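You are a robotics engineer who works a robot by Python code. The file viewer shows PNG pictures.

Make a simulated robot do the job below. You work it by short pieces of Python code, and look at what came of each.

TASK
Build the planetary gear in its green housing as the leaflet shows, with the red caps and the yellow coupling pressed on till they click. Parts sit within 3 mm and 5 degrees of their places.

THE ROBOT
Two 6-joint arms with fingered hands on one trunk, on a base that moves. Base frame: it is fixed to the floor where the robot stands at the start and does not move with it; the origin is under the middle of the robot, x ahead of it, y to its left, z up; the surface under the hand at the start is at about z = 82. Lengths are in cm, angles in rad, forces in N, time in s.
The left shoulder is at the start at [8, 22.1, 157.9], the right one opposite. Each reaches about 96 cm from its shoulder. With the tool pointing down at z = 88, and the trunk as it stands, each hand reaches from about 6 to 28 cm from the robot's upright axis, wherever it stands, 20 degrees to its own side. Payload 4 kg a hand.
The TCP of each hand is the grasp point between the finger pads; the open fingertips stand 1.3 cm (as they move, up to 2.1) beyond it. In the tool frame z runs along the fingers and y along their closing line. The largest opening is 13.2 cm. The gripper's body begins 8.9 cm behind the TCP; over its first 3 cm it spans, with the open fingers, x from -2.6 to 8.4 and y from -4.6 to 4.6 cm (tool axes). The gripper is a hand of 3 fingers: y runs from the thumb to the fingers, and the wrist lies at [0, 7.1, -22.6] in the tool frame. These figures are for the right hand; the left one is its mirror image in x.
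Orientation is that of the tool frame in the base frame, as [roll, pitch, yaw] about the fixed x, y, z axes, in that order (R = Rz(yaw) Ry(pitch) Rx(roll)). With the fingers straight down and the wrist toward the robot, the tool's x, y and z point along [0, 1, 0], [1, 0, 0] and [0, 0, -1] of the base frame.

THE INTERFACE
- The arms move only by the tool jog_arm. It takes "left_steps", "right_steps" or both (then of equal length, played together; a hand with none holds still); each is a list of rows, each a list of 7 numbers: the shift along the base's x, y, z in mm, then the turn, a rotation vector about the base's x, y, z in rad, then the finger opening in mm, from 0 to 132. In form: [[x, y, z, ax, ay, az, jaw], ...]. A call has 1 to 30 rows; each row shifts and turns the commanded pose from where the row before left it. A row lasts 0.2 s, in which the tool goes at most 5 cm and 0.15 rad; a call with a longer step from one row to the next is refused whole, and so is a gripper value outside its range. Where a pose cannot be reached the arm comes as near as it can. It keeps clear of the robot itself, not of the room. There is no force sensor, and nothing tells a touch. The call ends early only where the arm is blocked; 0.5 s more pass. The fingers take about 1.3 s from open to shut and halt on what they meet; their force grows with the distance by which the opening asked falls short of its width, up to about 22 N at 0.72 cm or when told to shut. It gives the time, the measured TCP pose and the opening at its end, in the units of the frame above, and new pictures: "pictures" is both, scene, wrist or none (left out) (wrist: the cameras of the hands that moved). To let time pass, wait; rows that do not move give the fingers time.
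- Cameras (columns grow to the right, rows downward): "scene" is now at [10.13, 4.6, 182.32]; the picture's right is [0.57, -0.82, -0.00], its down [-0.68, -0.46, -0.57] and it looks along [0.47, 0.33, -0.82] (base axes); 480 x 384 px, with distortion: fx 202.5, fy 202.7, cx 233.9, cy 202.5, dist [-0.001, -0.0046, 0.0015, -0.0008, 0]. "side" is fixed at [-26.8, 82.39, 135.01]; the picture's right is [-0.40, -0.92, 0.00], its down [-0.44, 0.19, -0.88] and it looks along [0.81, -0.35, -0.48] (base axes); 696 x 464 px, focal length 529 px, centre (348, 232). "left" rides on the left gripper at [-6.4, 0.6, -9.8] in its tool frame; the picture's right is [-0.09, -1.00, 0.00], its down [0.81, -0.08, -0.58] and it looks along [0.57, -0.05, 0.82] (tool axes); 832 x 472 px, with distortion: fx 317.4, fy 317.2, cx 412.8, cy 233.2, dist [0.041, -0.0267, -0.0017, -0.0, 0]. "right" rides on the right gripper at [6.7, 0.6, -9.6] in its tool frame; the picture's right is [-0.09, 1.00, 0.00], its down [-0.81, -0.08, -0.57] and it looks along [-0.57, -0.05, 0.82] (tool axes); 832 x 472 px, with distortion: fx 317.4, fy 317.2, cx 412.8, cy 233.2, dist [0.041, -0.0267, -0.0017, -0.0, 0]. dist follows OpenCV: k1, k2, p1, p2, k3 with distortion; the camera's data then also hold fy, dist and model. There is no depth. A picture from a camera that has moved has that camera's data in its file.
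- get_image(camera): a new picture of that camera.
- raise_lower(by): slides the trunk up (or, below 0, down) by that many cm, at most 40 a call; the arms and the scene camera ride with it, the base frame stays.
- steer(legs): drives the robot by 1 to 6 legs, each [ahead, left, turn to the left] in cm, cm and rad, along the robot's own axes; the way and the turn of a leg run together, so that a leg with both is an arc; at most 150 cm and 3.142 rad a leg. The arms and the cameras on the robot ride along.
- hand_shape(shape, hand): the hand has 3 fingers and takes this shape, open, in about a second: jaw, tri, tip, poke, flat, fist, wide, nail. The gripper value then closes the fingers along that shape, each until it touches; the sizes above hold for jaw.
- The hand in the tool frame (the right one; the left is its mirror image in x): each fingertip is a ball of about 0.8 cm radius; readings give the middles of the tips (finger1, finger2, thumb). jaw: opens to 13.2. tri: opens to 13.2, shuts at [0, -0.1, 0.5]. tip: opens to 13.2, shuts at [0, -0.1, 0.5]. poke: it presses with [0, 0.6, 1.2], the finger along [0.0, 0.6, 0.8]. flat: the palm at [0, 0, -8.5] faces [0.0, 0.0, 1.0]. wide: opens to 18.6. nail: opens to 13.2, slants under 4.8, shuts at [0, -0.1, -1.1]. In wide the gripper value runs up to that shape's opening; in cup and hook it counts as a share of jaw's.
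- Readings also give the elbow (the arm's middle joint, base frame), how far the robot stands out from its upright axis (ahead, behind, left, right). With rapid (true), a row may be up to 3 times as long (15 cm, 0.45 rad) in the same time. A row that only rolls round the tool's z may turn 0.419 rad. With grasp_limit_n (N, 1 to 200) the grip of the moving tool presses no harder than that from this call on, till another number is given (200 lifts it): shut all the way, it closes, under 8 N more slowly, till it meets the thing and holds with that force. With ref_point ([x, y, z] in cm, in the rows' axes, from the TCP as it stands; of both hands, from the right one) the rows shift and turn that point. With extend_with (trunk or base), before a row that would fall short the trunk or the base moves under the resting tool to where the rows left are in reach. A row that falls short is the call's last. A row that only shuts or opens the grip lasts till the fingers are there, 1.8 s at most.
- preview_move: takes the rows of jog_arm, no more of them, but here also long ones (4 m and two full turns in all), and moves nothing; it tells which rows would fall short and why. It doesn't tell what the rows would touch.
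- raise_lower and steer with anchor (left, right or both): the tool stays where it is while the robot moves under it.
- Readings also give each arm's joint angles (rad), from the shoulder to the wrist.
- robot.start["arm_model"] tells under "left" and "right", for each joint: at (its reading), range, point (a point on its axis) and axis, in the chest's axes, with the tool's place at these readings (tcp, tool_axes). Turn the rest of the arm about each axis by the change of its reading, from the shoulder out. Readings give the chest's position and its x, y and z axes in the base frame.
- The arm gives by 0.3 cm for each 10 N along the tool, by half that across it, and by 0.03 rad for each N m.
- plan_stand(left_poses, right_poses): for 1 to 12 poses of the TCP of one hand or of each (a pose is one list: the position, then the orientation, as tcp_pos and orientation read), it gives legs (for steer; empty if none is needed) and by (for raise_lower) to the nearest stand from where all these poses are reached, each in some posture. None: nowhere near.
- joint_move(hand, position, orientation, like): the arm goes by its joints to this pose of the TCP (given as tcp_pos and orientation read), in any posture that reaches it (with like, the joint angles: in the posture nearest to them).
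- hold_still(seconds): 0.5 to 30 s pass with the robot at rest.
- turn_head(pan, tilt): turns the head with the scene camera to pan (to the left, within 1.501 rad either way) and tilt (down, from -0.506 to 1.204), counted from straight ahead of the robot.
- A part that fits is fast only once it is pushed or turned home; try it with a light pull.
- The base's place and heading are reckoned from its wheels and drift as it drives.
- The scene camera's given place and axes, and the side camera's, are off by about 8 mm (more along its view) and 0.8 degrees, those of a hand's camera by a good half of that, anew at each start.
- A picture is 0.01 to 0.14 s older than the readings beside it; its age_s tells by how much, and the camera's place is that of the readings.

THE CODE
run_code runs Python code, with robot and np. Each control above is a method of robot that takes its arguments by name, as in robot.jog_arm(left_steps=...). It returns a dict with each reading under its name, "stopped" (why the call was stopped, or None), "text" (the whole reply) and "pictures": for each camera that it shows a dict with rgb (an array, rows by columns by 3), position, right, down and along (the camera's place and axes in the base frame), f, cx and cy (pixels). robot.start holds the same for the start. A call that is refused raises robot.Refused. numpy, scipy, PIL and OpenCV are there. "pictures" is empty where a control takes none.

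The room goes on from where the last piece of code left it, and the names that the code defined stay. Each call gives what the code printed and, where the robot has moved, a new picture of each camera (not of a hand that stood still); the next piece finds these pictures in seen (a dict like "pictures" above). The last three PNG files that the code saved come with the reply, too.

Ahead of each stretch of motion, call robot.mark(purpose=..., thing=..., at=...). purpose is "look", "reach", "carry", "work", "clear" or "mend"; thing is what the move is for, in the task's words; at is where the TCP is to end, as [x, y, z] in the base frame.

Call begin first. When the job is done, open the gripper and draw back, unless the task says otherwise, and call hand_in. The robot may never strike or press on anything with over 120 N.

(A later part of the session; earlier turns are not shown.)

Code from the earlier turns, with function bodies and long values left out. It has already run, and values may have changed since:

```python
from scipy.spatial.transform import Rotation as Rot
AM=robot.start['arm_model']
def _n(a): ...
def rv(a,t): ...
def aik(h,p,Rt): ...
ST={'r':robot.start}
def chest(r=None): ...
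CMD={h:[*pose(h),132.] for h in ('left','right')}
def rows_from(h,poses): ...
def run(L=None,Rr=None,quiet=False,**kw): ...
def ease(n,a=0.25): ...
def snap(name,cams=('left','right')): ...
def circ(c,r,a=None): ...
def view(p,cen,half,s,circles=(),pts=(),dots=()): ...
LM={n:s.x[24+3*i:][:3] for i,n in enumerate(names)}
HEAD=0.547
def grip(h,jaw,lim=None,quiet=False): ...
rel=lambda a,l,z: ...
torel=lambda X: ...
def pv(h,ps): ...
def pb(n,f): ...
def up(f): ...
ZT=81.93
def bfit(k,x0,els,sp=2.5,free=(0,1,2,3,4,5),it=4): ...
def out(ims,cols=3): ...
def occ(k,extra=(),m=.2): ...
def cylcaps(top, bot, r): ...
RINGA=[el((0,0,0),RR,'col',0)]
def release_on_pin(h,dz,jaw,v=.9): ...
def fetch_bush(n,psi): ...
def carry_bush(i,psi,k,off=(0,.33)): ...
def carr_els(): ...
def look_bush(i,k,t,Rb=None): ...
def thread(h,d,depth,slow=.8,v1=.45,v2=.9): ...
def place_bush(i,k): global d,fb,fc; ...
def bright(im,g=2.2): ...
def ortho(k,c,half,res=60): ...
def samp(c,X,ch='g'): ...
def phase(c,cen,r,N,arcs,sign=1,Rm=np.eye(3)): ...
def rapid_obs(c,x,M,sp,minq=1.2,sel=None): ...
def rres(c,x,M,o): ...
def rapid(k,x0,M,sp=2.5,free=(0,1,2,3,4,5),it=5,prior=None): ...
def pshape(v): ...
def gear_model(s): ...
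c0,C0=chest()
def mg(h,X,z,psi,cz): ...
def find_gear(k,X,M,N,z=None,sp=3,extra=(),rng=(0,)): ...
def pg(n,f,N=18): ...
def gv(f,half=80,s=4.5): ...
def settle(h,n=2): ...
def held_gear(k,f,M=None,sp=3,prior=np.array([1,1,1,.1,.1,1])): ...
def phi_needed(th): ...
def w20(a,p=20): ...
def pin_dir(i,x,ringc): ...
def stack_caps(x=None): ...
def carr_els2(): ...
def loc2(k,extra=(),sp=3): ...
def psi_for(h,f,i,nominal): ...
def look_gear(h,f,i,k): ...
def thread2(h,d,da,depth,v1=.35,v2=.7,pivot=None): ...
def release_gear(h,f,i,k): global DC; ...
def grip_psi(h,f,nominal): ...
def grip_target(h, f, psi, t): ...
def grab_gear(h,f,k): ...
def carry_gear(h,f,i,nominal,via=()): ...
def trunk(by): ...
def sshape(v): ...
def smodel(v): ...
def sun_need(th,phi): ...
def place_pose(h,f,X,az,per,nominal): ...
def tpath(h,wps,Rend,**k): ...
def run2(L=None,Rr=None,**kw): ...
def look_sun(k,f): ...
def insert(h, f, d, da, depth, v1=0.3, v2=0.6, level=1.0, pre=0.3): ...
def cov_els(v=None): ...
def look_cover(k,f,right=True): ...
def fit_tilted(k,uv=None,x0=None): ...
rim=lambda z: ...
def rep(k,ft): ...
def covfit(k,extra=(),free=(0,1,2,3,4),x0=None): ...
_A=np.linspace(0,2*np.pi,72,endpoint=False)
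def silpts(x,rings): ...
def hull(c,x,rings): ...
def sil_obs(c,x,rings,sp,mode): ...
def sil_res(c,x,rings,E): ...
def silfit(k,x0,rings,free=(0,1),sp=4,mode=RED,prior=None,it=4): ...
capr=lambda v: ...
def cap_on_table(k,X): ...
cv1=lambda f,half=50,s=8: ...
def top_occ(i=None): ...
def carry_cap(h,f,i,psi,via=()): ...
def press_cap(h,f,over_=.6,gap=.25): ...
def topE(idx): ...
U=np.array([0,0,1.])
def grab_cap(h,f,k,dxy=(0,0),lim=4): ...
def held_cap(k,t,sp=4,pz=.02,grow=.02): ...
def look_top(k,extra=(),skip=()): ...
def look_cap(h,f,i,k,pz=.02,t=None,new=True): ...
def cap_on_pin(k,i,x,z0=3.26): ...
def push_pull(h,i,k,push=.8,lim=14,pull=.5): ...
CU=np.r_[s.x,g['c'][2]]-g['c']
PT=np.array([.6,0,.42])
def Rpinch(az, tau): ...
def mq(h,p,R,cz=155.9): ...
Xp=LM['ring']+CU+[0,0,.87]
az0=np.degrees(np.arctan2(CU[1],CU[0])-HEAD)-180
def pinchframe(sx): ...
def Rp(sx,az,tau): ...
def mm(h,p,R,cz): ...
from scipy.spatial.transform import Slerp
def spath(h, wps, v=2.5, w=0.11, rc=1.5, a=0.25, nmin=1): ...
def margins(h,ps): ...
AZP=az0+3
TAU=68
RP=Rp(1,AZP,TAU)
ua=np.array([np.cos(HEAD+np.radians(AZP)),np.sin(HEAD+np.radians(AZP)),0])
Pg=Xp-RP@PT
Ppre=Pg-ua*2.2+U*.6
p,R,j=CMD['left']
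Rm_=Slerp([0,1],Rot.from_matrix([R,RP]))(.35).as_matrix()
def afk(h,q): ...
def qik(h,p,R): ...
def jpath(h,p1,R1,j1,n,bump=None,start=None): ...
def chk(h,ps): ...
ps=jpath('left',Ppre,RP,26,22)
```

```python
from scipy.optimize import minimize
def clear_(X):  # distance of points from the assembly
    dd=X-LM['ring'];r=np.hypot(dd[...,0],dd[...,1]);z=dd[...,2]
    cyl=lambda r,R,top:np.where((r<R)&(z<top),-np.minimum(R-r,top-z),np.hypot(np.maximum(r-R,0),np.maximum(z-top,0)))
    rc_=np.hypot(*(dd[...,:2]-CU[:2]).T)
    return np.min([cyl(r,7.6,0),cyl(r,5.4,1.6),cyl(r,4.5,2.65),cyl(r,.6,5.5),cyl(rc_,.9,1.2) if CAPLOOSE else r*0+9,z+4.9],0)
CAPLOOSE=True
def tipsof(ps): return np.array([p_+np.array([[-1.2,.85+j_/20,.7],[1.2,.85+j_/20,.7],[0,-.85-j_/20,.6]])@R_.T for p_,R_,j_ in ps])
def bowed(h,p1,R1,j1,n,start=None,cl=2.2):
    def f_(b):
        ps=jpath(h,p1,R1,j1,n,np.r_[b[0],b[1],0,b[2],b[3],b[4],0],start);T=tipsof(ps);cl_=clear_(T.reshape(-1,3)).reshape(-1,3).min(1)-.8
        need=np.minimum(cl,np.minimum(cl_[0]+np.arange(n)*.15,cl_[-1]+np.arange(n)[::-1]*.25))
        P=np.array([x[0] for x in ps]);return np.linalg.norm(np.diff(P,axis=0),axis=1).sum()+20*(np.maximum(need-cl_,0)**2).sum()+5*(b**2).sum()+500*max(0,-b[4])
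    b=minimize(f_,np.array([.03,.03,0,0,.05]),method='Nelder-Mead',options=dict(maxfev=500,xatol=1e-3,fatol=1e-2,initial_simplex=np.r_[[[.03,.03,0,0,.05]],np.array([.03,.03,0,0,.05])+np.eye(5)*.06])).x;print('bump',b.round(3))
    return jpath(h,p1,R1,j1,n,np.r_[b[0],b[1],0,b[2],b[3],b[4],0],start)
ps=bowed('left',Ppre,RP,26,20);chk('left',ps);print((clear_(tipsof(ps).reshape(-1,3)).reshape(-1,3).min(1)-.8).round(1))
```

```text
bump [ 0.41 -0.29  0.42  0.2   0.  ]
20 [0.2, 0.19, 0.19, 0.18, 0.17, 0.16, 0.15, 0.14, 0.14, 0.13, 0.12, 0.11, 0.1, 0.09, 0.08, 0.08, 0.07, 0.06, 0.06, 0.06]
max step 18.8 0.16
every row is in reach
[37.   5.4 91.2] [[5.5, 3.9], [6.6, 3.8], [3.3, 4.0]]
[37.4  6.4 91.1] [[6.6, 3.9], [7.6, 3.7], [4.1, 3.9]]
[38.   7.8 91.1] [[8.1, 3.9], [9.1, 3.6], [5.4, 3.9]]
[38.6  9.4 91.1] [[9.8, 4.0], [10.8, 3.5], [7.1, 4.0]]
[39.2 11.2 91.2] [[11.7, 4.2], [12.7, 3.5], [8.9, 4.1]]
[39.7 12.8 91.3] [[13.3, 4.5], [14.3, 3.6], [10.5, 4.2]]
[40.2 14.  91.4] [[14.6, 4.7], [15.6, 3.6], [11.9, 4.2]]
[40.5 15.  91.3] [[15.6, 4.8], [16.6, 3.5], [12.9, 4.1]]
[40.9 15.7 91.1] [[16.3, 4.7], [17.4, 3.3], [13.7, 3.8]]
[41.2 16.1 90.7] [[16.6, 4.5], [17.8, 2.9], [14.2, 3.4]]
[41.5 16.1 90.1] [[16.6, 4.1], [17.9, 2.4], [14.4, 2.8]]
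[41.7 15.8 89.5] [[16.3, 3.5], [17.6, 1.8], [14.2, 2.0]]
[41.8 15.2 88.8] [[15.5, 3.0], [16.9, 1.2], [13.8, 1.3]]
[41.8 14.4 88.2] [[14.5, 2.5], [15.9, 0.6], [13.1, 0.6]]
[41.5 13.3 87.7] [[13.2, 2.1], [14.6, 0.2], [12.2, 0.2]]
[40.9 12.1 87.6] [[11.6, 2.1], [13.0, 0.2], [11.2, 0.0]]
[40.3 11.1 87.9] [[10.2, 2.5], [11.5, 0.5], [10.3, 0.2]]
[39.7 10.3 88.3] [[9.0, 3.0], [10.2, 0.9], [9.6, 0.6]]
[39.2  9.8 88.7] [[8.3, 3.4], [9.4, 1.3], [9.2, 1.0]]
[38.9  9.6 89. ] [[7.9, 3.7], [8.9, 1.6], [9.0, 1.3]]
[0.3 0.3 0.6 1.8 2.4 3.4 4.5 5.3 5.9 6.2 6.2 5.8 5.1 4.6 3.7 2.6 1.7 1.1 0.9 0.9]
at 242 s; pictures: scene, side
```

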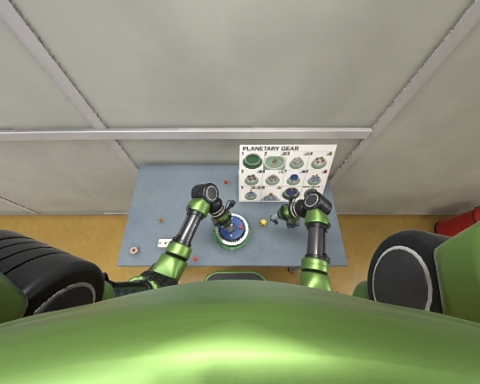

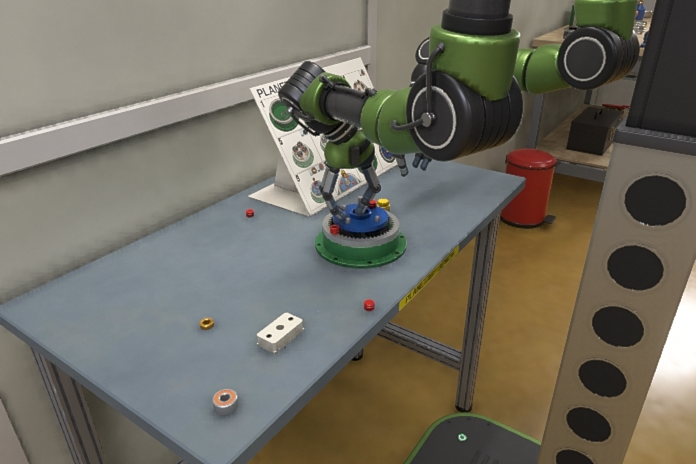

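```python
ps=jpath('left',Ppre,RP,26,24,np.r_[.39,-.27,0,.40,.19,0,0])
ps=[(p_+U*.6*np.sin(np.pi*min(1,(i+1)/8)),R_,j_) for i,(p_,R_,j_) in enumerate(ps)]
print((clear_(tipsof(ps).reshape(-1,3)).reshape(-1,3).min(1)-.8).round(1))
robot.mark(purpose='mend',thing='red cap',at=list(Pg))
run2(L=ps);print(ST['r']['left_fingertips'])
snap('K',['left']);k='K_left'
def look_loose(k):
    g=bfit(occ(k,top_occ()+cylcaps(LM['ring']+[0,0,1.2],LM['ring']+[0,0,1.0],5.5)+[(LM['ring']+CU+[0,0,.4],LM['ring']+CU+[0,0,.8],1.1)]),np.r_[LM['ring'],0,0,0],RINGA,sp=6,free=(0,1,2));pb('ring',g)
    fu=silfit(occ(k,m=.02),np.r_[g['c']+CU,0,0,0],[(.82,0),(.895,.08),(.895,1.11),(.83,1.2)],free=(0,1),sp=5);pb('cap',fu);print('rel ring',fu['c']-g['c'])
    c=fu['cam'];tips=c['tcp']+c['tips']@c['Rt'].T;ue=np.cross(U,ua)
    print('tips rel cap (along approach, pinch axis, up)',((tips-fu['c'])@np.c_[ua,ue,U]).round(2).tolist())
    out([view(dict(c,rgb=bright(c['rgb'],1.2)),(415,200),(260,190),3.4,dots=[fu['E'],g['E']])]);return g,fu,tips
g,fu,tips=look_loose(k)
```

```text
[0.6 0.7 0.8 1.3 2.3 2.6 3.2 4.  4.8 5.4 5.9 6.1 6.1 5.9 5.4 4.9 4.4 3.6 2.7 1.9 1.3 1.  0.9 0.9]
t 247.5 stopped None chest [26.9, 23.68, 155.93]
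  left [54.61 51.98 89.06] err [ 0.07 -0.04  0.09] rot [-0.15  0.18 -0.  ] w 2.62 q [0.131, 0.318, 0.0, 0.689, 0.408, -1.981, -1.189]
[[-1.17, 2.03, 0.45], [1.19, 2.06, 0.46], [0.02, -2.21, 0.5]]
ring c [57.265, 43.358, 86.757] tool [-1.096, 0.203, 9.252] tilt [0.0, 0.0] rms 0.13 n 82
cap c [55.699, 49.623, 86.757] tool [1.291, -0.262, 3.27] tilt [0.0, 0.0] rms 0.87 n 48
rel ring [-1.57  6.26  0.  ]
tips rel cap (along approach, pinch axis, up) [[-1.46, 1.28, 3.94], [-2.26, 2.14, 1.89], [-2.39, -2.27, 1.49]]
at 247 s; pictures: scene, left, side, v110.png
```

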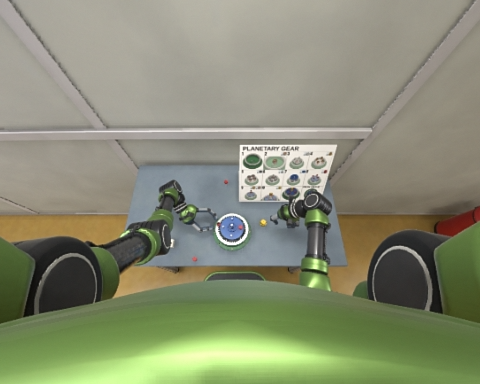

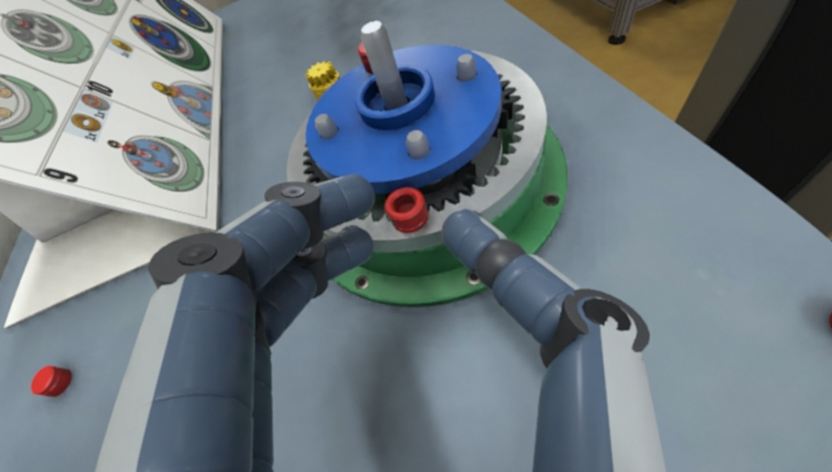

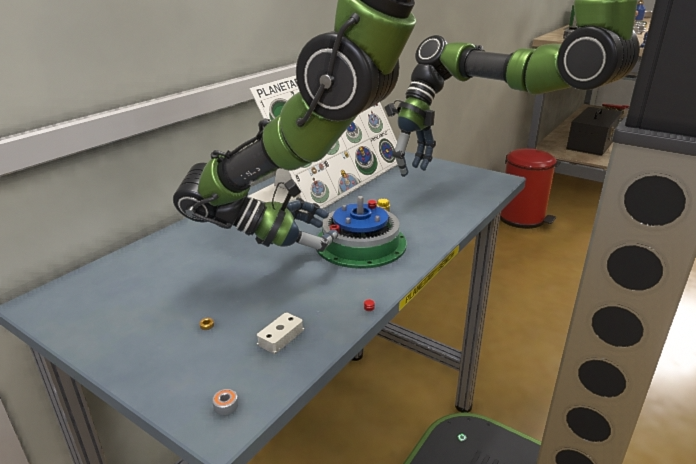

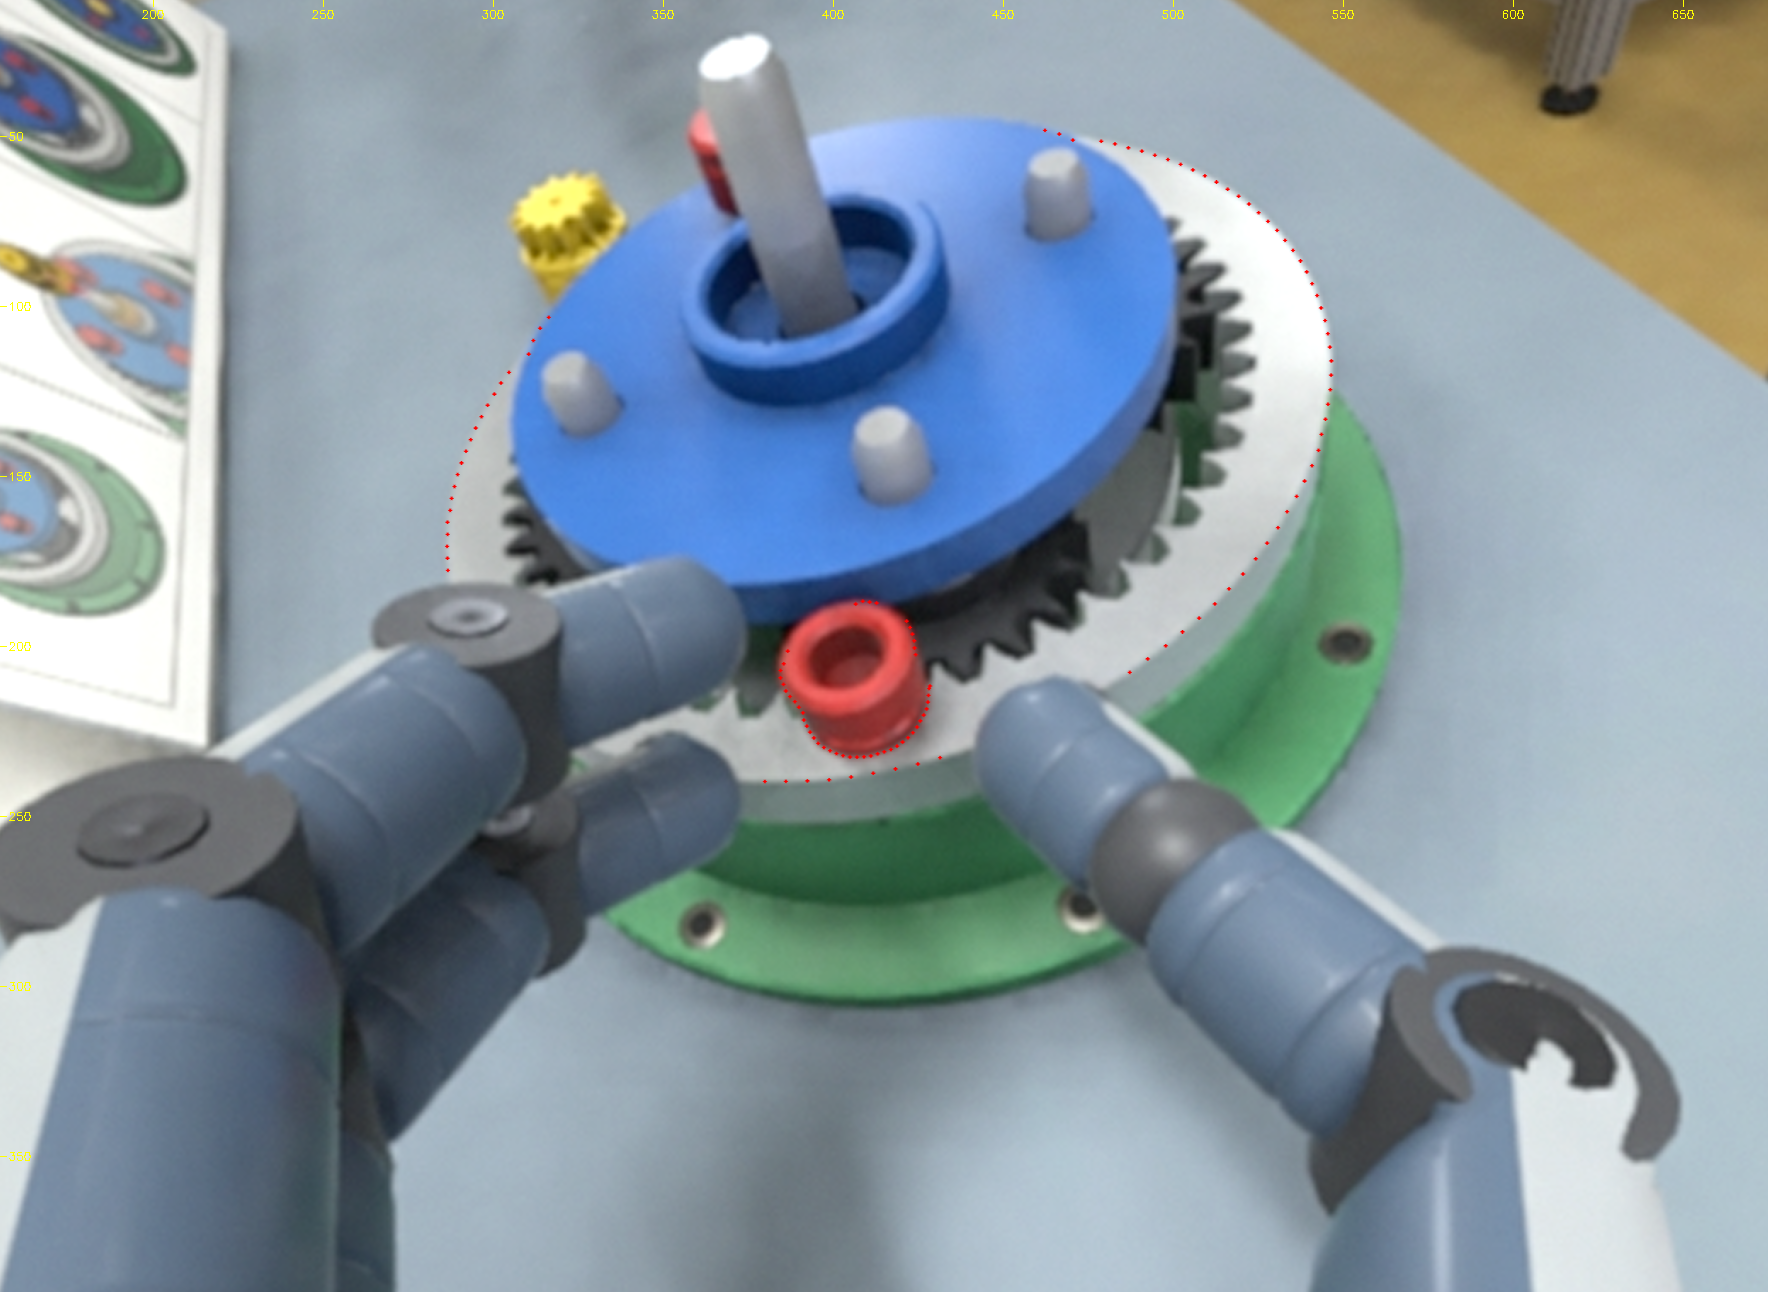

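```python
ue=np.cross(U,ua);p,R,j=CMD['left'];D=ua*2.28+ue*.06-U*.70
ps=[(p+ua*2.28*a_+ue*.06*min(1,2*a_)-U*.70*b_,R,j_) for a_,b_,j_ in ((.12,.2,26),(.35,.5,26),(.6,.75,26),(.85,.92,23),(1,1,22))]
print(margins('left',ps));run2(L=ps);print(ST['r']['left_fingertips'])
snap('K1',['left']);g,fu,tips=look_loose('K1_left')
```

```text
[0.06, 0.07, 0.08, 0.09, 0.09]
t 249.0 stopped None chest [26.89, 23.68, 155.93]
  left [55.23 49.88 88.42] err [-0.07  0.02  0.15] rot [-0.13  0.33 -0.08] w 2.42 q [0.08, 0.307, 0.0, 0.677, 0.447, -1.946, -1.154]
[[-1.15, 1.81, 0.44], [1.17, 1.82, 0.48], [0.0, -1.83, 0.24]]
ring c [57.214, 43.498, 86.703] tool [-0.876, 0.215, 6.872] tilt [0.0, 0.0] rms 0.19 n 77
cap c [55.645, 49.773, 86.703] tool [1.524, -0.255, 0.884] tilt [0.0, 0.0] rms 0.96 n 50
rel ring [-1.57  6.28  0.  ]
tips rel cap (along approach, pinch axis, up) [[0.8, 0.99, 3.16], [0.03, 1.82, 1.13], [-0.28, -2.01, 1.05]]
at 249 s; pictures: scene, left, side, v111.png
```

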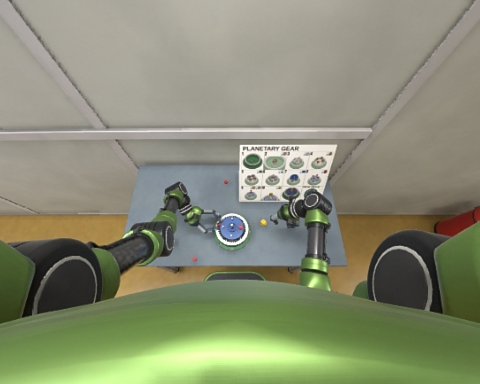

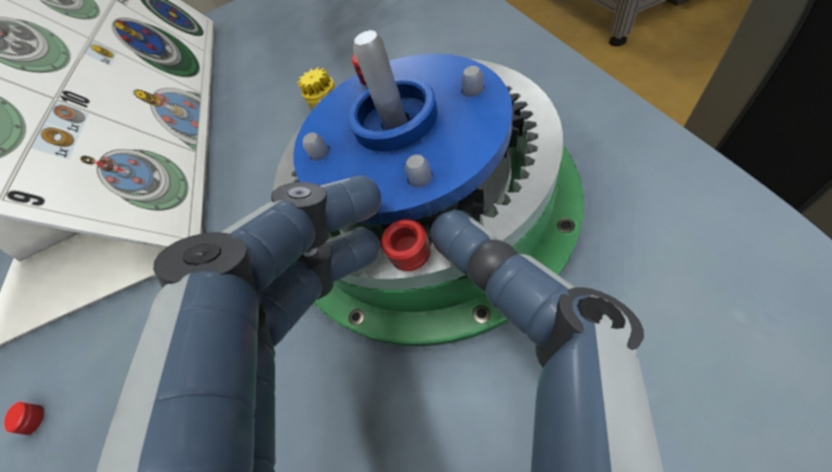

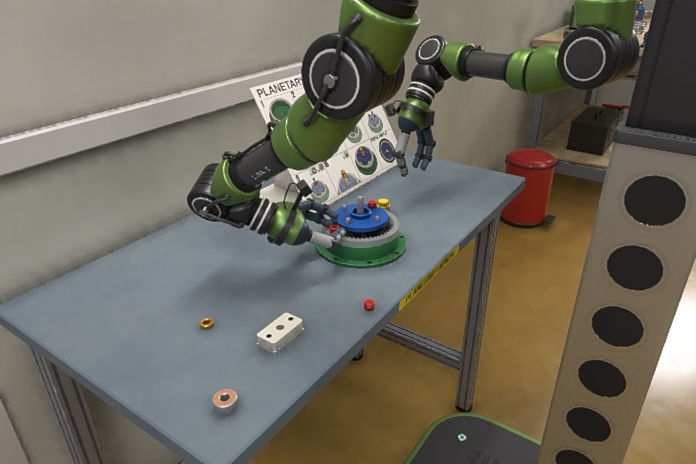

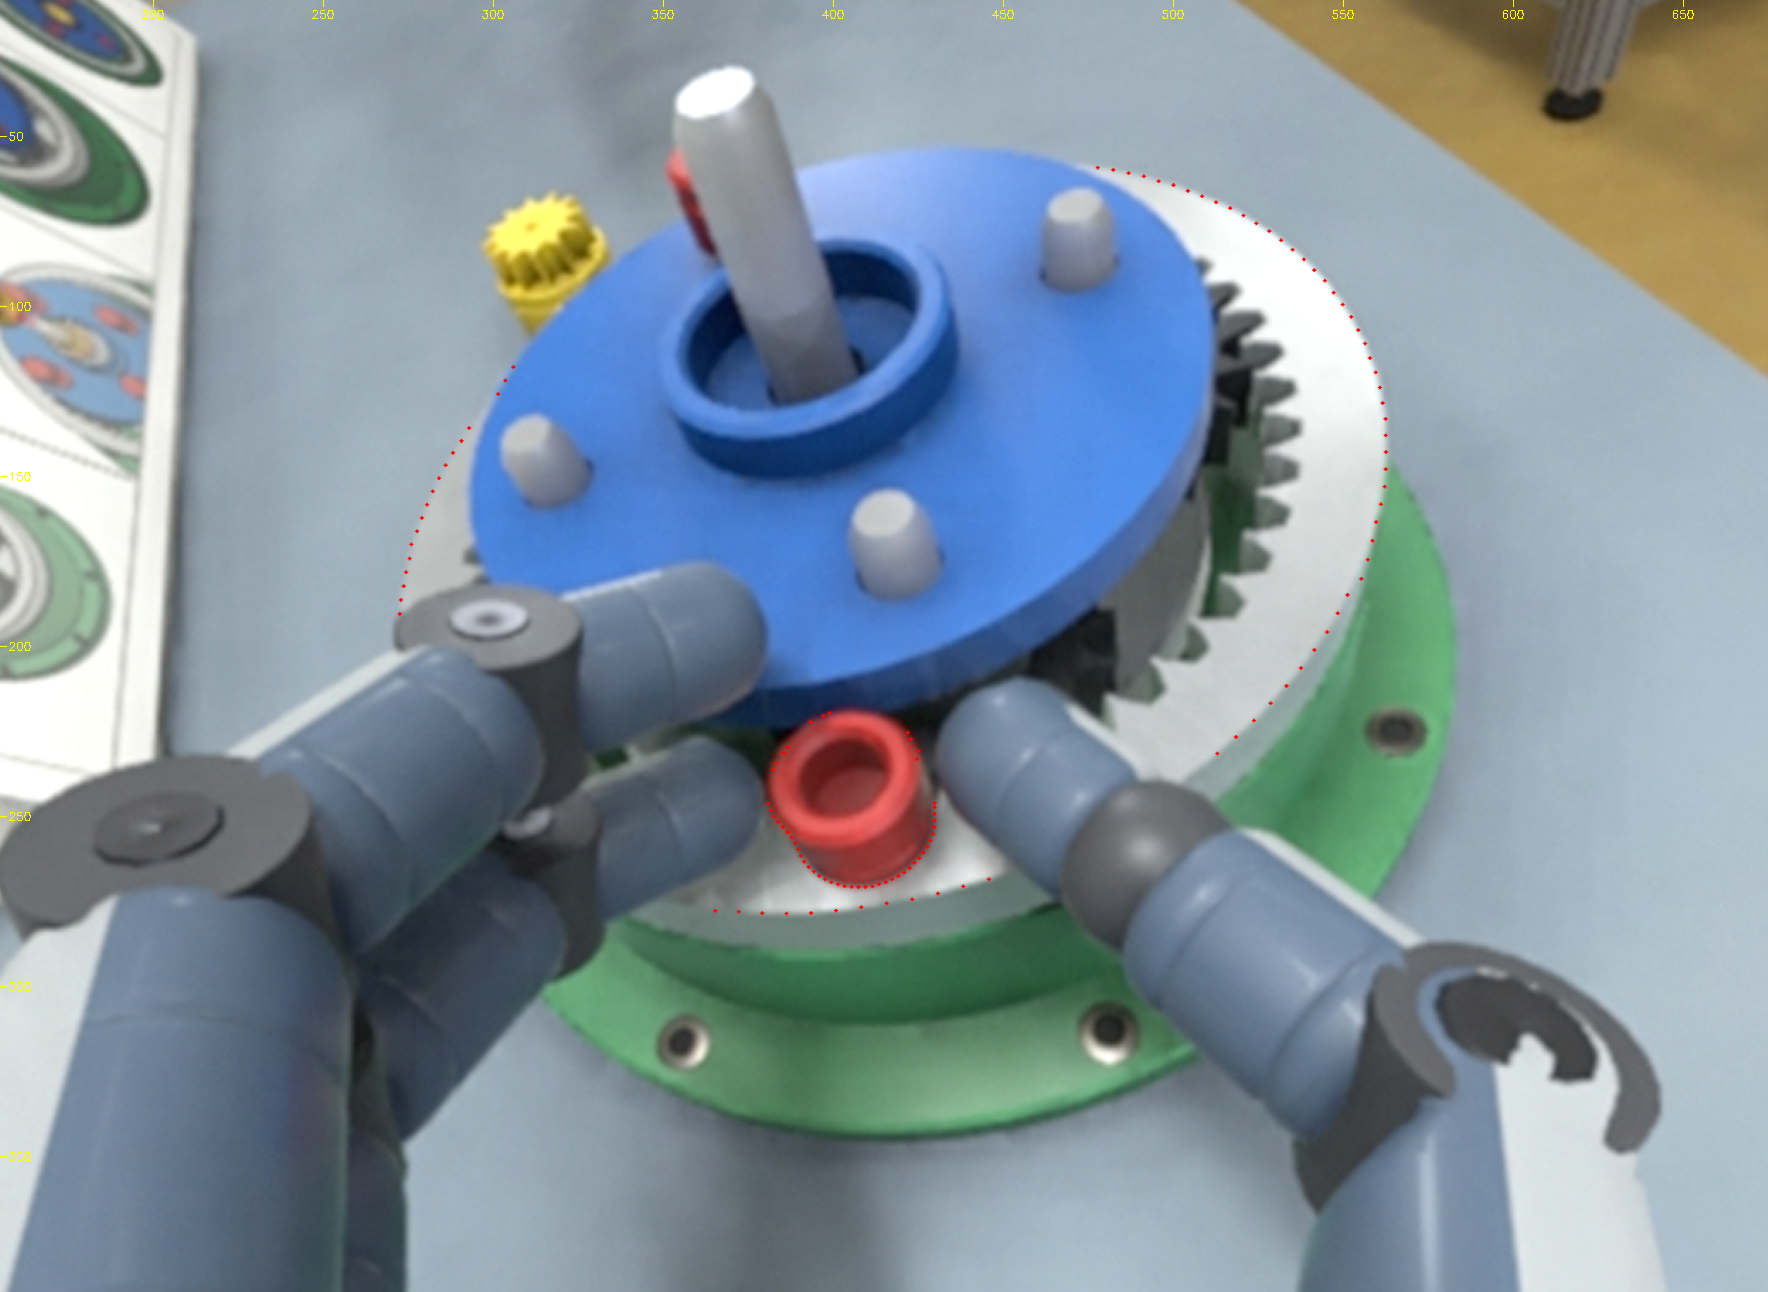

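```python
p,R,j=CMD['left'];run(L=[(p+ua*.08+ue*.07-U*.16,R,j)],quiet=True)
grip('left',0,2.5,quiet=True);settle('left',1);print(ST['r']['left_fingertips'])
p,R,j=CMD['left'];run(L=[(p-ua*.15+U*.2,R,0),(p-ua*.4+U*.45,R,0)]);print(ST['r']['left_fingertips'])
snap('K2',['left']);k='K2_left';c=occ(k,m=.02)
CAPU=[(.84,-.02),(.91,.06),(.91,1.13),(.84,1.22)]
fu2=silfit(c,np.r_[fu['c']-ua*.4+U*.45,0,0,0],CAPU,free=(0,1,2,3,4),sp=5,prior=np.array([.2,.2,.1,.1,.1,1]));pb('cap',fu2);print(np.degrees(fu2['tilt']))
tips=c['tcp']+c['tips']@c['Rt'].T;print(((tips-fu2['c'])@np.c_[ua,ue,U]).round(2).tolist())
out([view(dict(c,rgb=bright(c['rgb'],1.2)),(405,235),(90,70),9,dots=[fu2['E']],pts=[tips])])
```

```text
tips [[-1.22, 0.78, 0.51], [1.13, 1.57, 0.56], [0.0, -1.65, 0.44]]
[[-1.17, 0.65, 0.36], [1.17, 1.5, 0.53], [0.02, -1.48, 0.38]]
t 252.3 stopped None chest [26.87, 23.58, 156.05]
  left [55.36 49.99 88.69] err [ 0.09 -0.2   0.13] rot [-0.18  0.23  0.  ] w 0.83 q [0.082, 0.305, 0.0, 0.689, 0.447, -1.955, -1.152]
[[-1.17, 0.65, 0.36], [1.21, 1.42, 0.59], [-0.06, -1.46, 0.4]]
cap c [55.751, 49.858, 86.978] tool [1.493, -0.28, 0.938] tilt [2.1, 1.8] rms 0.29 n 50
[1.24 4.22]
[[0.52, -0.07, 2.83], [0.0, 1.49, 0.93], [-0.12, -1.65, 1.16]]
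at 252 s; pictures: scene, left, side, v112.png
```

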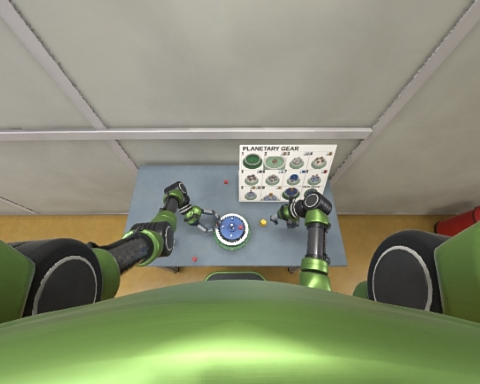

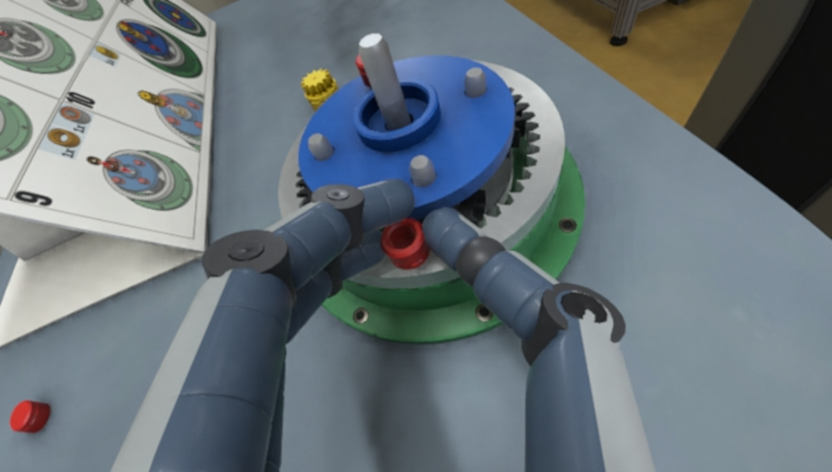

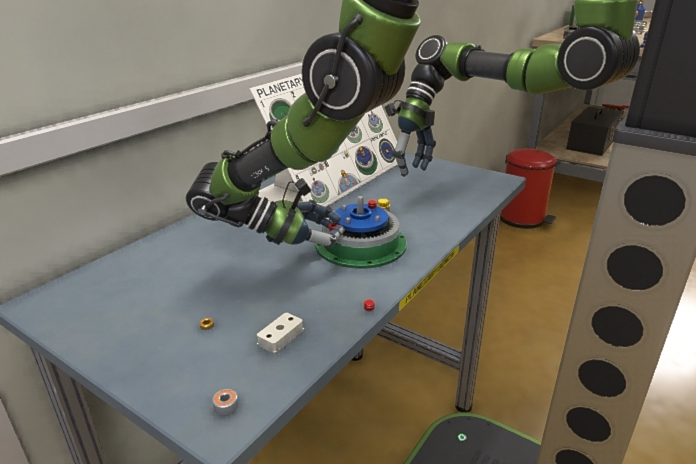

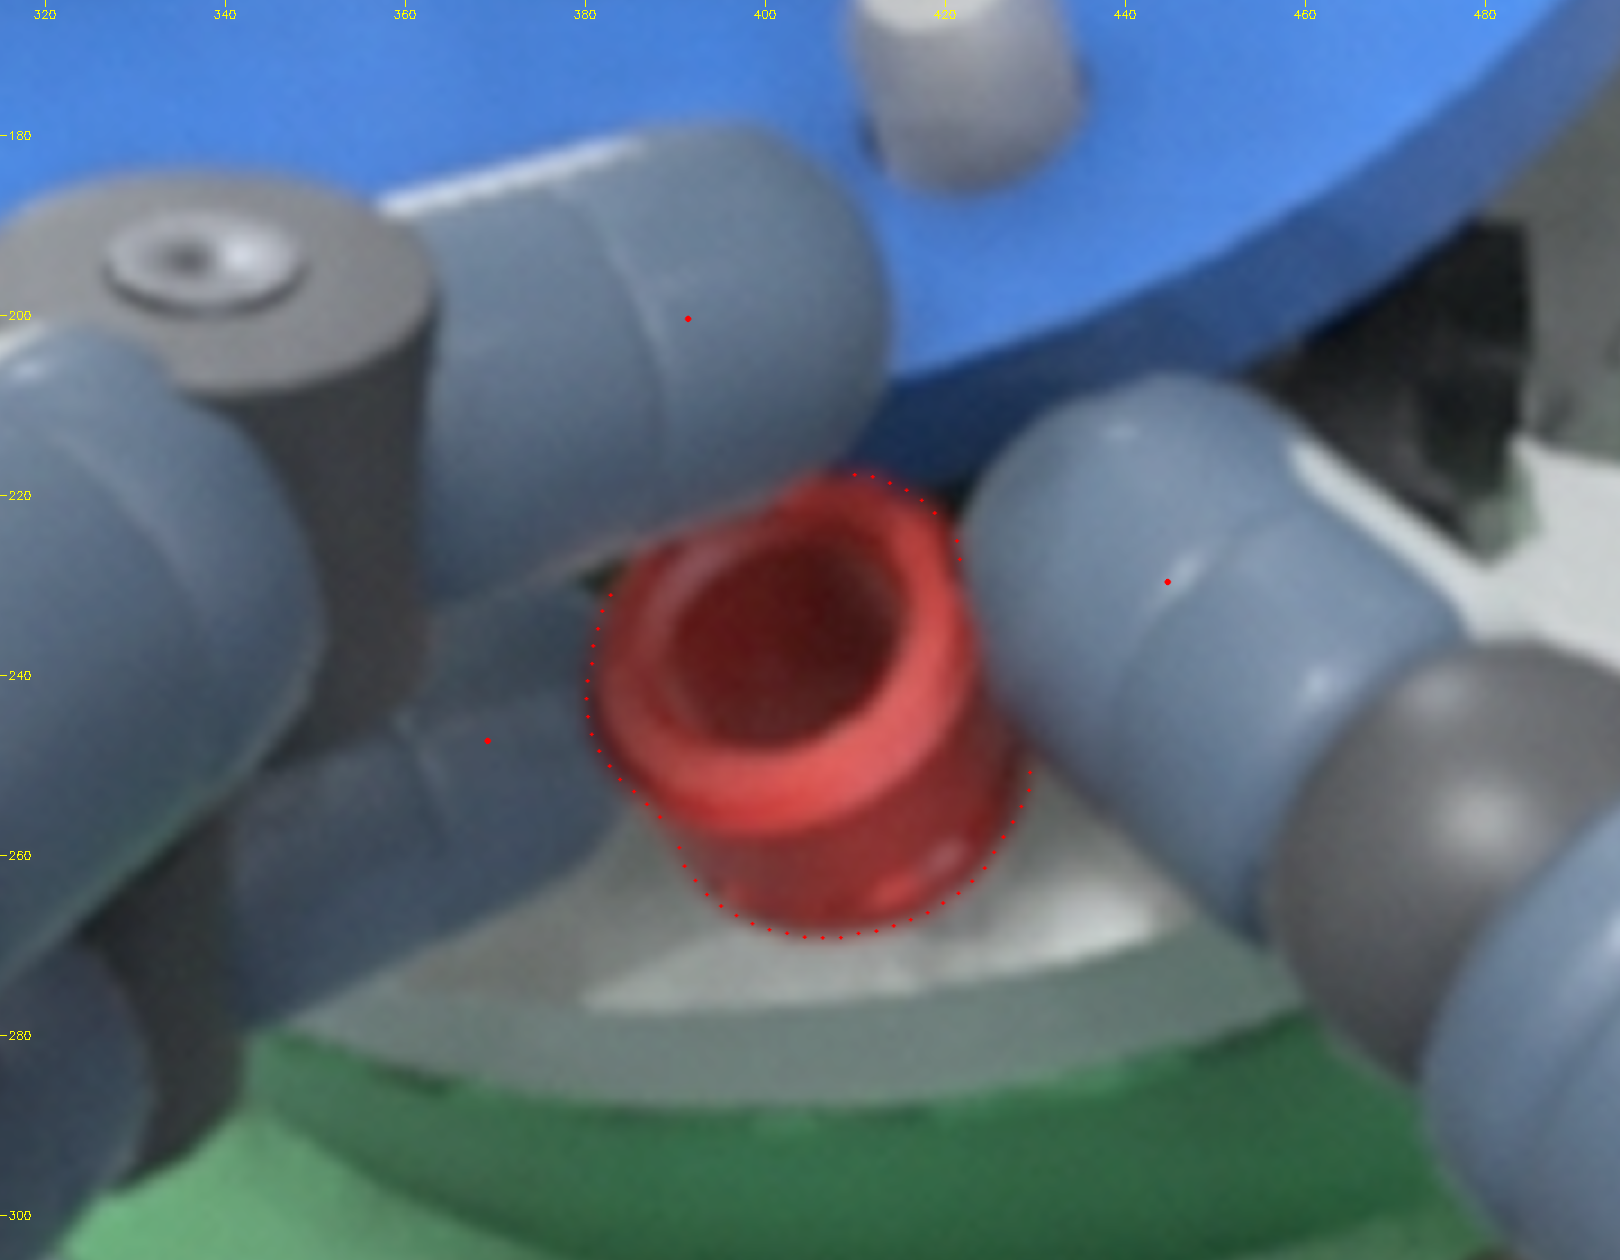

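```python
CAPLOOSE=False
axT=fu2['Rb'][:,2];cT=fu2['t'];print('cap axis in tool',axT,'angle to -z',np.degrees(np.arccos(-axT[2])))
tipsT=np.array(ST['r']['left_fingertips'])
def lowest(R):
    pts=cT+np.vstack([circ([0,0,z],r,_A) for r,z in [(.8,0),(.88,.08),(.88,1.11)]])@fu2['Rb'].T
    nails=np.vstack([tipsT+[sx*.4,0,1.1]+np.c_[np.zeros(3),np.sign(tipsT[:,1])*.2,np.zeros(3)] for sx in (-1,1)])
    return (pts@R.T)[:,2].min(),(nails@R.T)[:,2].reshape(2,3).min(0),np.degrees(np.arccos((R@axT)[2]))
for tau in (0,-5,-10,-15): print(tau,lowest(Rp(1,-56,tau)))
SPOT=rel(45,17,ZT);RS=Rp(1,-56,-8);zc_,zn_,an_=lowest(RS);PS_=SPOT-RS@PT*[1,1,0]-U*zn_.min()
p,R,j=CMD['left'];s1=[(p-ua*.6+U*.1,R,0),(p-ua*1.6+U*.1,R,0)]
ps=s1+jpath('left',PS_+U*2.2,RS,0,20,np.r_[.12,-.12,0,.3,0,0.0,0],start=s1[-1]);chk('left',ps);print((clear_(tipsof(ps).reshape(-1,3)).reshape(-1,3).min(1)-.8).round(1))
```

```text
cap axis in tool [-0.86  0.39 -0.33] angle to -z 70.5998832964592
0 (np.float64(-1.7411559851984748), array([-1.46, -1.69, -1.5 ]), np.float64(70.5998832964592))
-5 (np.float64(-1.636174915738186), array([-1.61, -1.67, -1.48]), np.float64(75.59014028364479))
-10 (np.float64(-1.518741567219704), array([-1.75, -1.63, -1.45]), np.float64(80.5808252686991))
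-15 (np.float64(-1.389749678333449), array([-1.87, -1.59, -1.41]), np.float64(85.57177653253565))
22 [0.08, 0.08, 0.08, 0.08, 0.08, 0.07, 0.07, 0.06, 0.05, 0.05, 0.04, 0.04, 0.03, 0.03, 0.02, 0.02, 0.01, 0.01, 0.0, -0.0, -0.0, -0.01]
max step 14.1 0.101
left hand would fall short: row 21 (row 21: joint 5 at its end (1 is at the shoulder); short by 0.4 cm and 0.035 rad; no clear posture reaches the last pose from here; it does with the base 14.1 cm ahead and 14.1 to the left; it does with the tool turned by [0.262, 0.0, -0.035] rad about the base axes; with extend_with the robot looks for a place from which the rows are in reach)
[38.7  8.2 88.7] [[6.6, 3.0], [7.5, 0.9], [7.3, 1.4]]
[38.9  9.2 88.7] [[7.6, 3.0], [8.5, 0.9], [8.3, 1.4]]
[39.2  9.4 88.5] [[7.8, 2.8], [8.8, 0.7], [8.5, 1.2]]
[39.7  9.8 88.2] [[8.3, 2.5], [9.4, 0.4], [9.0, 1.0]]
[40.4 10.3 87.9] [[9.1, 2.1], [10.4, 0.1], [9.8, 0.6]]
[41.4 11.1 87.5] [[10.2, 1.6], [11.6, -0.3], [10.8, 0.3]]
[42.4 12.1 87.2] [[11.5, 1.2], [13.1, -0.6], [12.0, -0.0]]
[43.3 13.  87.1] [[12.8, 0.9], [14.5, -0.7], [13.3, -0.2]]
[44.  13.9 87. ] [[14.0, 0.7], [15.8, -0.8], [14.4, -0.3]]
[44.7 14.7 86.9] [[15.1, 0.6], [16.9, -0.9], [15.4, -0.4]]
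[45.2 15.5 86.9] [[16.0, 0.4], [17.9, -0.9], [16.3, -0.4]]
[45.6 16.  86.8] [[16.8, 0.2], [18.7, -0.9], [17.0, -0.5]]
[45.9 16.5 86.7] [[17.4, 0.0], [19.3, -1.0], [17.6, -0.6]]
[46.1 16.8 86.5] [[17.8, -0.3], [19.7, -1.1], [17.9, -0.7]]
[46.2 17.  86.4] [[18.1, -0.5], [20.0, -1.2], [18.1, -0.9]]
[46.2 17.1 86.2] [[18.2, -0.9], [20.1, -1.4], [18.1, -1.1]]
[46. 17. 86.] [[18.1, -1.2], [20.0, -1.5], [18.0, -1.2]]
[45.8 16.9 85.9] [[18.0, -1.4], [19.8, -1.6], [17.8, -1.3]]
[45.6 16.7 85.8] [[17.8, -1.6], [19.5, -1.6], [17.5, -1.4]]
[45.4 16.5 85.8] [[17.6, -1.7], [19.3, -1.5], [17.3, -1.4]]
[45.2 16.4 85.8] [[17.4, -1.7], [19.2, -1.4], [17.2, -1.4]]
[45.2 16.4 85.8] [[17.4, -1.7], [19.1, -1.4], [17.1, -1.4]]
[0.  0.3 0.4 0.7 1.3 2.1 3.1 3.2 3.1 3.1 3.  3.  2.9 2.8 2.7 2.5 2.4 2.3 2.3 2.2 2.2 2.2]
at 252 s; pictures: scene, side
```

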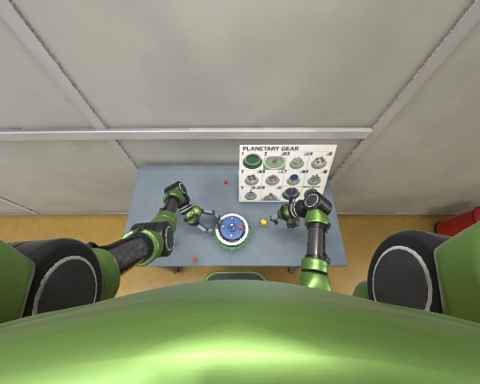

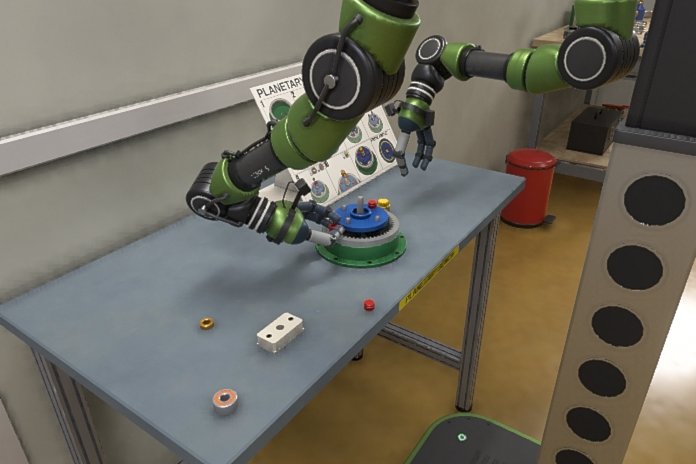

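```python
AZS=-14;RS=Rp(1,AZS,-8);print(np.degrees(np.arctan2(RS[1,1],RS[0,1])-HEAD));zc_,zn_,an_=lowest(RS);PS_=SPOT-RS@PT*[1,1,0]-U*zn_.min();print(zc_,zn_,an_,PS_)
for bump in (np.r_[.12,-.12,0,.3,0,0.0,0],np.r_[.22,-.15,0,.36,0,0.0,0],np.r_[.3,-.2,0,.42,0,0.0,0]):
    ps=s1+jpath('left',PS_+U*1.5,RS,0,24,bump,start=s1[-1]);print((clear_(tipsof(ps).reshape(-1,3)).reshape(-1,3).min(1)-.8).round(1));print([torel(x[0]).round(1).tolist() for x in ps[::3]])
chk('left',ps)
```

```text
55.2710321778505
-1.5671540276849973 [-1.69 -1.65 -1.46] 78.58451076208343 [56.55 61.53 83.62]
[0.  0.3 0.4 0.6 1.  1.9 3.  3.  2.9 2.8 2.8 2.8 2.8 2.8 2.7 2.7 2.5 2.4 2.2 2.  1.9 1.8 1.7 1.6 1.5 1.5]
[[38.7, 8.2, 88.7], [39.8, 9.6, 88.2], [42.8, 11.4, 87.2], [46.1, 14.3, 86.7], [48.1, 16.8, 86.6], [48.8, 18.3, 86.4], [48.4, 18.5, 85.9], [46.9, 17.6, 85.3], [45.7, 16.8, 85.1]]
[0.  0.3 0.5 0.9 1.6 2.9 3.4 3.2 3.1 3.1 3.2 3.3 3.4 3.4 3.3 3.2 3.1 2.8 2.6 2.3 2.1 1.9 1.8 1.6 1.5 1.5]
[[38.7, 8.2, 88.7], [40.0, 9.9, 88.2], [43.2, 13.0, 87.2], [46.5, 17.4, 86.9], [48.3, 20.7, 87.2], [48.9, 22.1, 87.0], [48.4, 21.3, 86.2], [47.0, 18.8, 85.4], [45.7, 16.9, 85.1]]
[0.  0.3 0.6 1.  2.  3.3 3.2 2.9 2.9 2.9 3.  3.1 3.2 3.2 3.2 3.1 2.9 2.7 2.4 2.2 2.  1.8 1.7 1.6 1.5 1.5]
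[[38.7, 8.2, 88.7], [39.9, 10.2, 88.1], [42.9, 14.1, 87.0], [45.6, 19.5, 86.7], [46.9, 23.4, 87.0], [47.4, 24.8, 86.9], [47.4, 23.3, 86.1], [46.6, 19.7, 85.3], [45.7, 17.0, 85.1]]
26 [0.08, 0.08, 0.08, 0.09, 0.09, 0.09, 0.1, 0.11, 0.11, 0.12, 0.12, 0.13, 0.14, 0.14, 0.15, 0.15, 0.16, 0.16, 0.17, 0.18, 0.18, 0.19, 0.19, 0.2, 0.2, 0.2]
max step 21.7 0.131
every row is in reach
[38.7  8.2 88.7] [[6.6, 3.0], [7.5, 0.9], [7.3, 1.4]]
[38.9  9.2 88.7] [[7.6, 3.0], [8.5, 0.9], [8.3, 1.4]]
[39.3  9.5 88.5] [[8.0, 2.8], [9.0, 0.7], [8.7, 1.2]]
[39.9 10.2 88.1] [[8.8, 2.4], [9.9, 0.4], [9.4, 0.9]]
[40.8 11.1 87.8] [[10.0, 2.0], [11.3, -0.0], [10.6, 0.5]]
[41.8 12.4 87.3] [[11.7, 1.5], [13.0, -0.5], [12.1, 0.1]]
[42.9 14.1 87. ] [[13.7, 1.0], [15.2, -0.8], [14.0, -0.3]]
[44.  15.9 86.8] [[15.9, 0.7], [17.5, -1.0], [16.1, -0.5]]
[44.9 17.8 86.7] [[18.0, 0.6], [19.7, -1.1], [18.1, -0.6]]
[45.6 19.5 86.7] [[20.0, 0.5], [21.6, -1.1], [19.9, -0.6]]
[46.2 21.  86.8] [[21.7, 0.5], [23.4, -1.0], [21.5, -0.5]]
[46.6 22.3 86.9] [[23.2, 0.5], [24.8, -0.8], [22.9, -0.4]]
[46.9 23.4 87. ] [[24.4, 0.5], [25.9, -0.7], [24.0, -0.3]]
[47.1 24.2 87. ] [[25.3, 0.5], [26.7, -0.7], [24.7, -0.3]]
[47.3 24.6 87. ] [[25.9, 0.4], [27.2, -0.7], [25.2, -0.3]]
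[47.4 24.8 86.9] [[26.2, 0.2], [27.4, -0.8], [25.3, -0.4]]
[47.5 24.6 86.7] [[26.2, -0.1], [27.2, -1.0], [25.2, -0.6]]
[47.5 24.1 86.4] [[25.8, -0.5], [26.7, -1.2], [24.7, -0.8]]
[47.4 23.3 86.1] [[25.2, -0.9], [26.0, -1.5], [24.0, -1.1]]
[47.2 22.2 85.8] [[24.3, -1.3], [24.9, -1.7], [22.9, -1.4]]
[47.  21.  85.5] [[23.1, -1.7], [23.6, -1.9], [21.7, -1.7]]
[46.6 19.7 85.3] [[21.9, -2.0], [22.3, -2.1], [20.4, -1.9]]
[46.3 18.6 85.2] [[20.7, -2.2], [21.1, -2.1], [19.2, -2.0]]
[46.  17.7 85.1] [[19.8, -2.3], [20.1, -2.1], [18.3, -2.0]]
[45.7 17.  85.1] [[19.2, -2.4], [19.4, -2.1], [17.6, -2.1]]
[45.5 16.6 85.1] [[18.8, -2.4], [19.0, -2.1], [17.2, -2.1]]
at 252 s; pictures: scene, side
```

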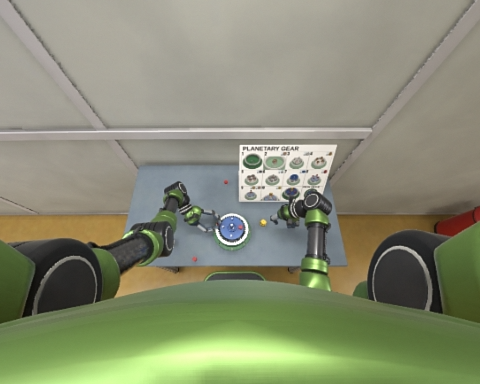

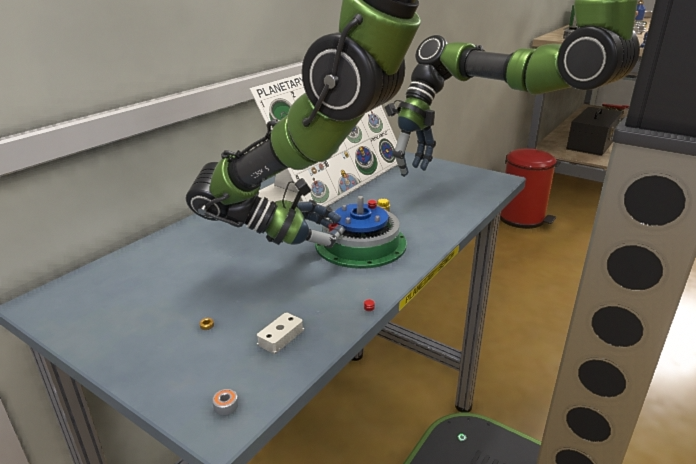

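```python
p,R,j=CMD['left'];s1=[(p-ua*.6+U*.12,R,0),(p-ua*1.5+U*.2,R,0),(p-ua*2.3+U*.2,R,0)]
ps=s1+jpath('left',PS_+U*1.2,RS,0,23,np.r_[.12,-.15,0,.33,0,0.0,0],start=s1[-1])+[(PS_+U*.6,RS,0),(PS_+U*.25,RS,0)]
print((clear_(tipsof(ps).reshape(-1,3)).reshape(-1,3).min(1)-.8).round(1))
robot.mark(purpose='mend',thing='red cap',at=list(PS_))
run2(L=ps);print(ST['r']['left_fingertips'])
snap('K3',['left']);c=occ('K3_left',m=.02)
def xfrom(c,t,Rb):
    Rw=c['Rt']@Rb;u=Rw[:,2];ax=np.cross(U,u);ax=ax/np.linalg.norm(ax)*np.arccos(u[2]);return np.r_[c['tcp']+c['Rt']@t,ax[:2],0]
try:
    fu3=silfit(c,xfrom(c,cT,fu2['Rb']),CAPU,free=(0,1,2,3,4),sp=5,prior=np.array([.1,.1,.1,.1,.1,1]));pb('cap',fu3);print('axis',up(fu3),np.degrees(np.arccos(up(fu3)[2])))
    E_=[fu3['E']]
except Exception as e: print(e);E_=[]
out([view(dict(c,rgb=bright(c['rgb'],1.4)),(405,235),(90,70),8,dots=E_)])
```

```text
[0.  0.3 0.9 1.  1.2 1.7 2.3 3.  2.7 2.5 2.4 2.3 2.3 2.3 2.3 2.2 2.1 1.9 1.8 1.6 1.5 1.4 1.3 1.3 1.2 1.2 0.6 0.3]
t 258.4 stopped None chest [26.89, 23.59, 156.06]
  left [56.53 61.59 83.94] err [-0.02  0.06  0.07] rot [-0.02  0.09 -0.11] w 0.83 q [-0.005, 0.251, 0.0, 0.995, 0.539, -1.784, 0.977]
[[-1.17, 0.65, 0.36], [1.21, 1.42, 0.59], [-0.06, -1.46, 0.4]]
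cap c [54.916, 61.41, 83.161] tool [1.557, -0.268, 1.02] tilt [31.7, 70.1] rms 0.25 n 53
axis [0.91 0.34 0.23] 76.94364328397998
at 258 s; pictures: scene, left, side, v113.png
```

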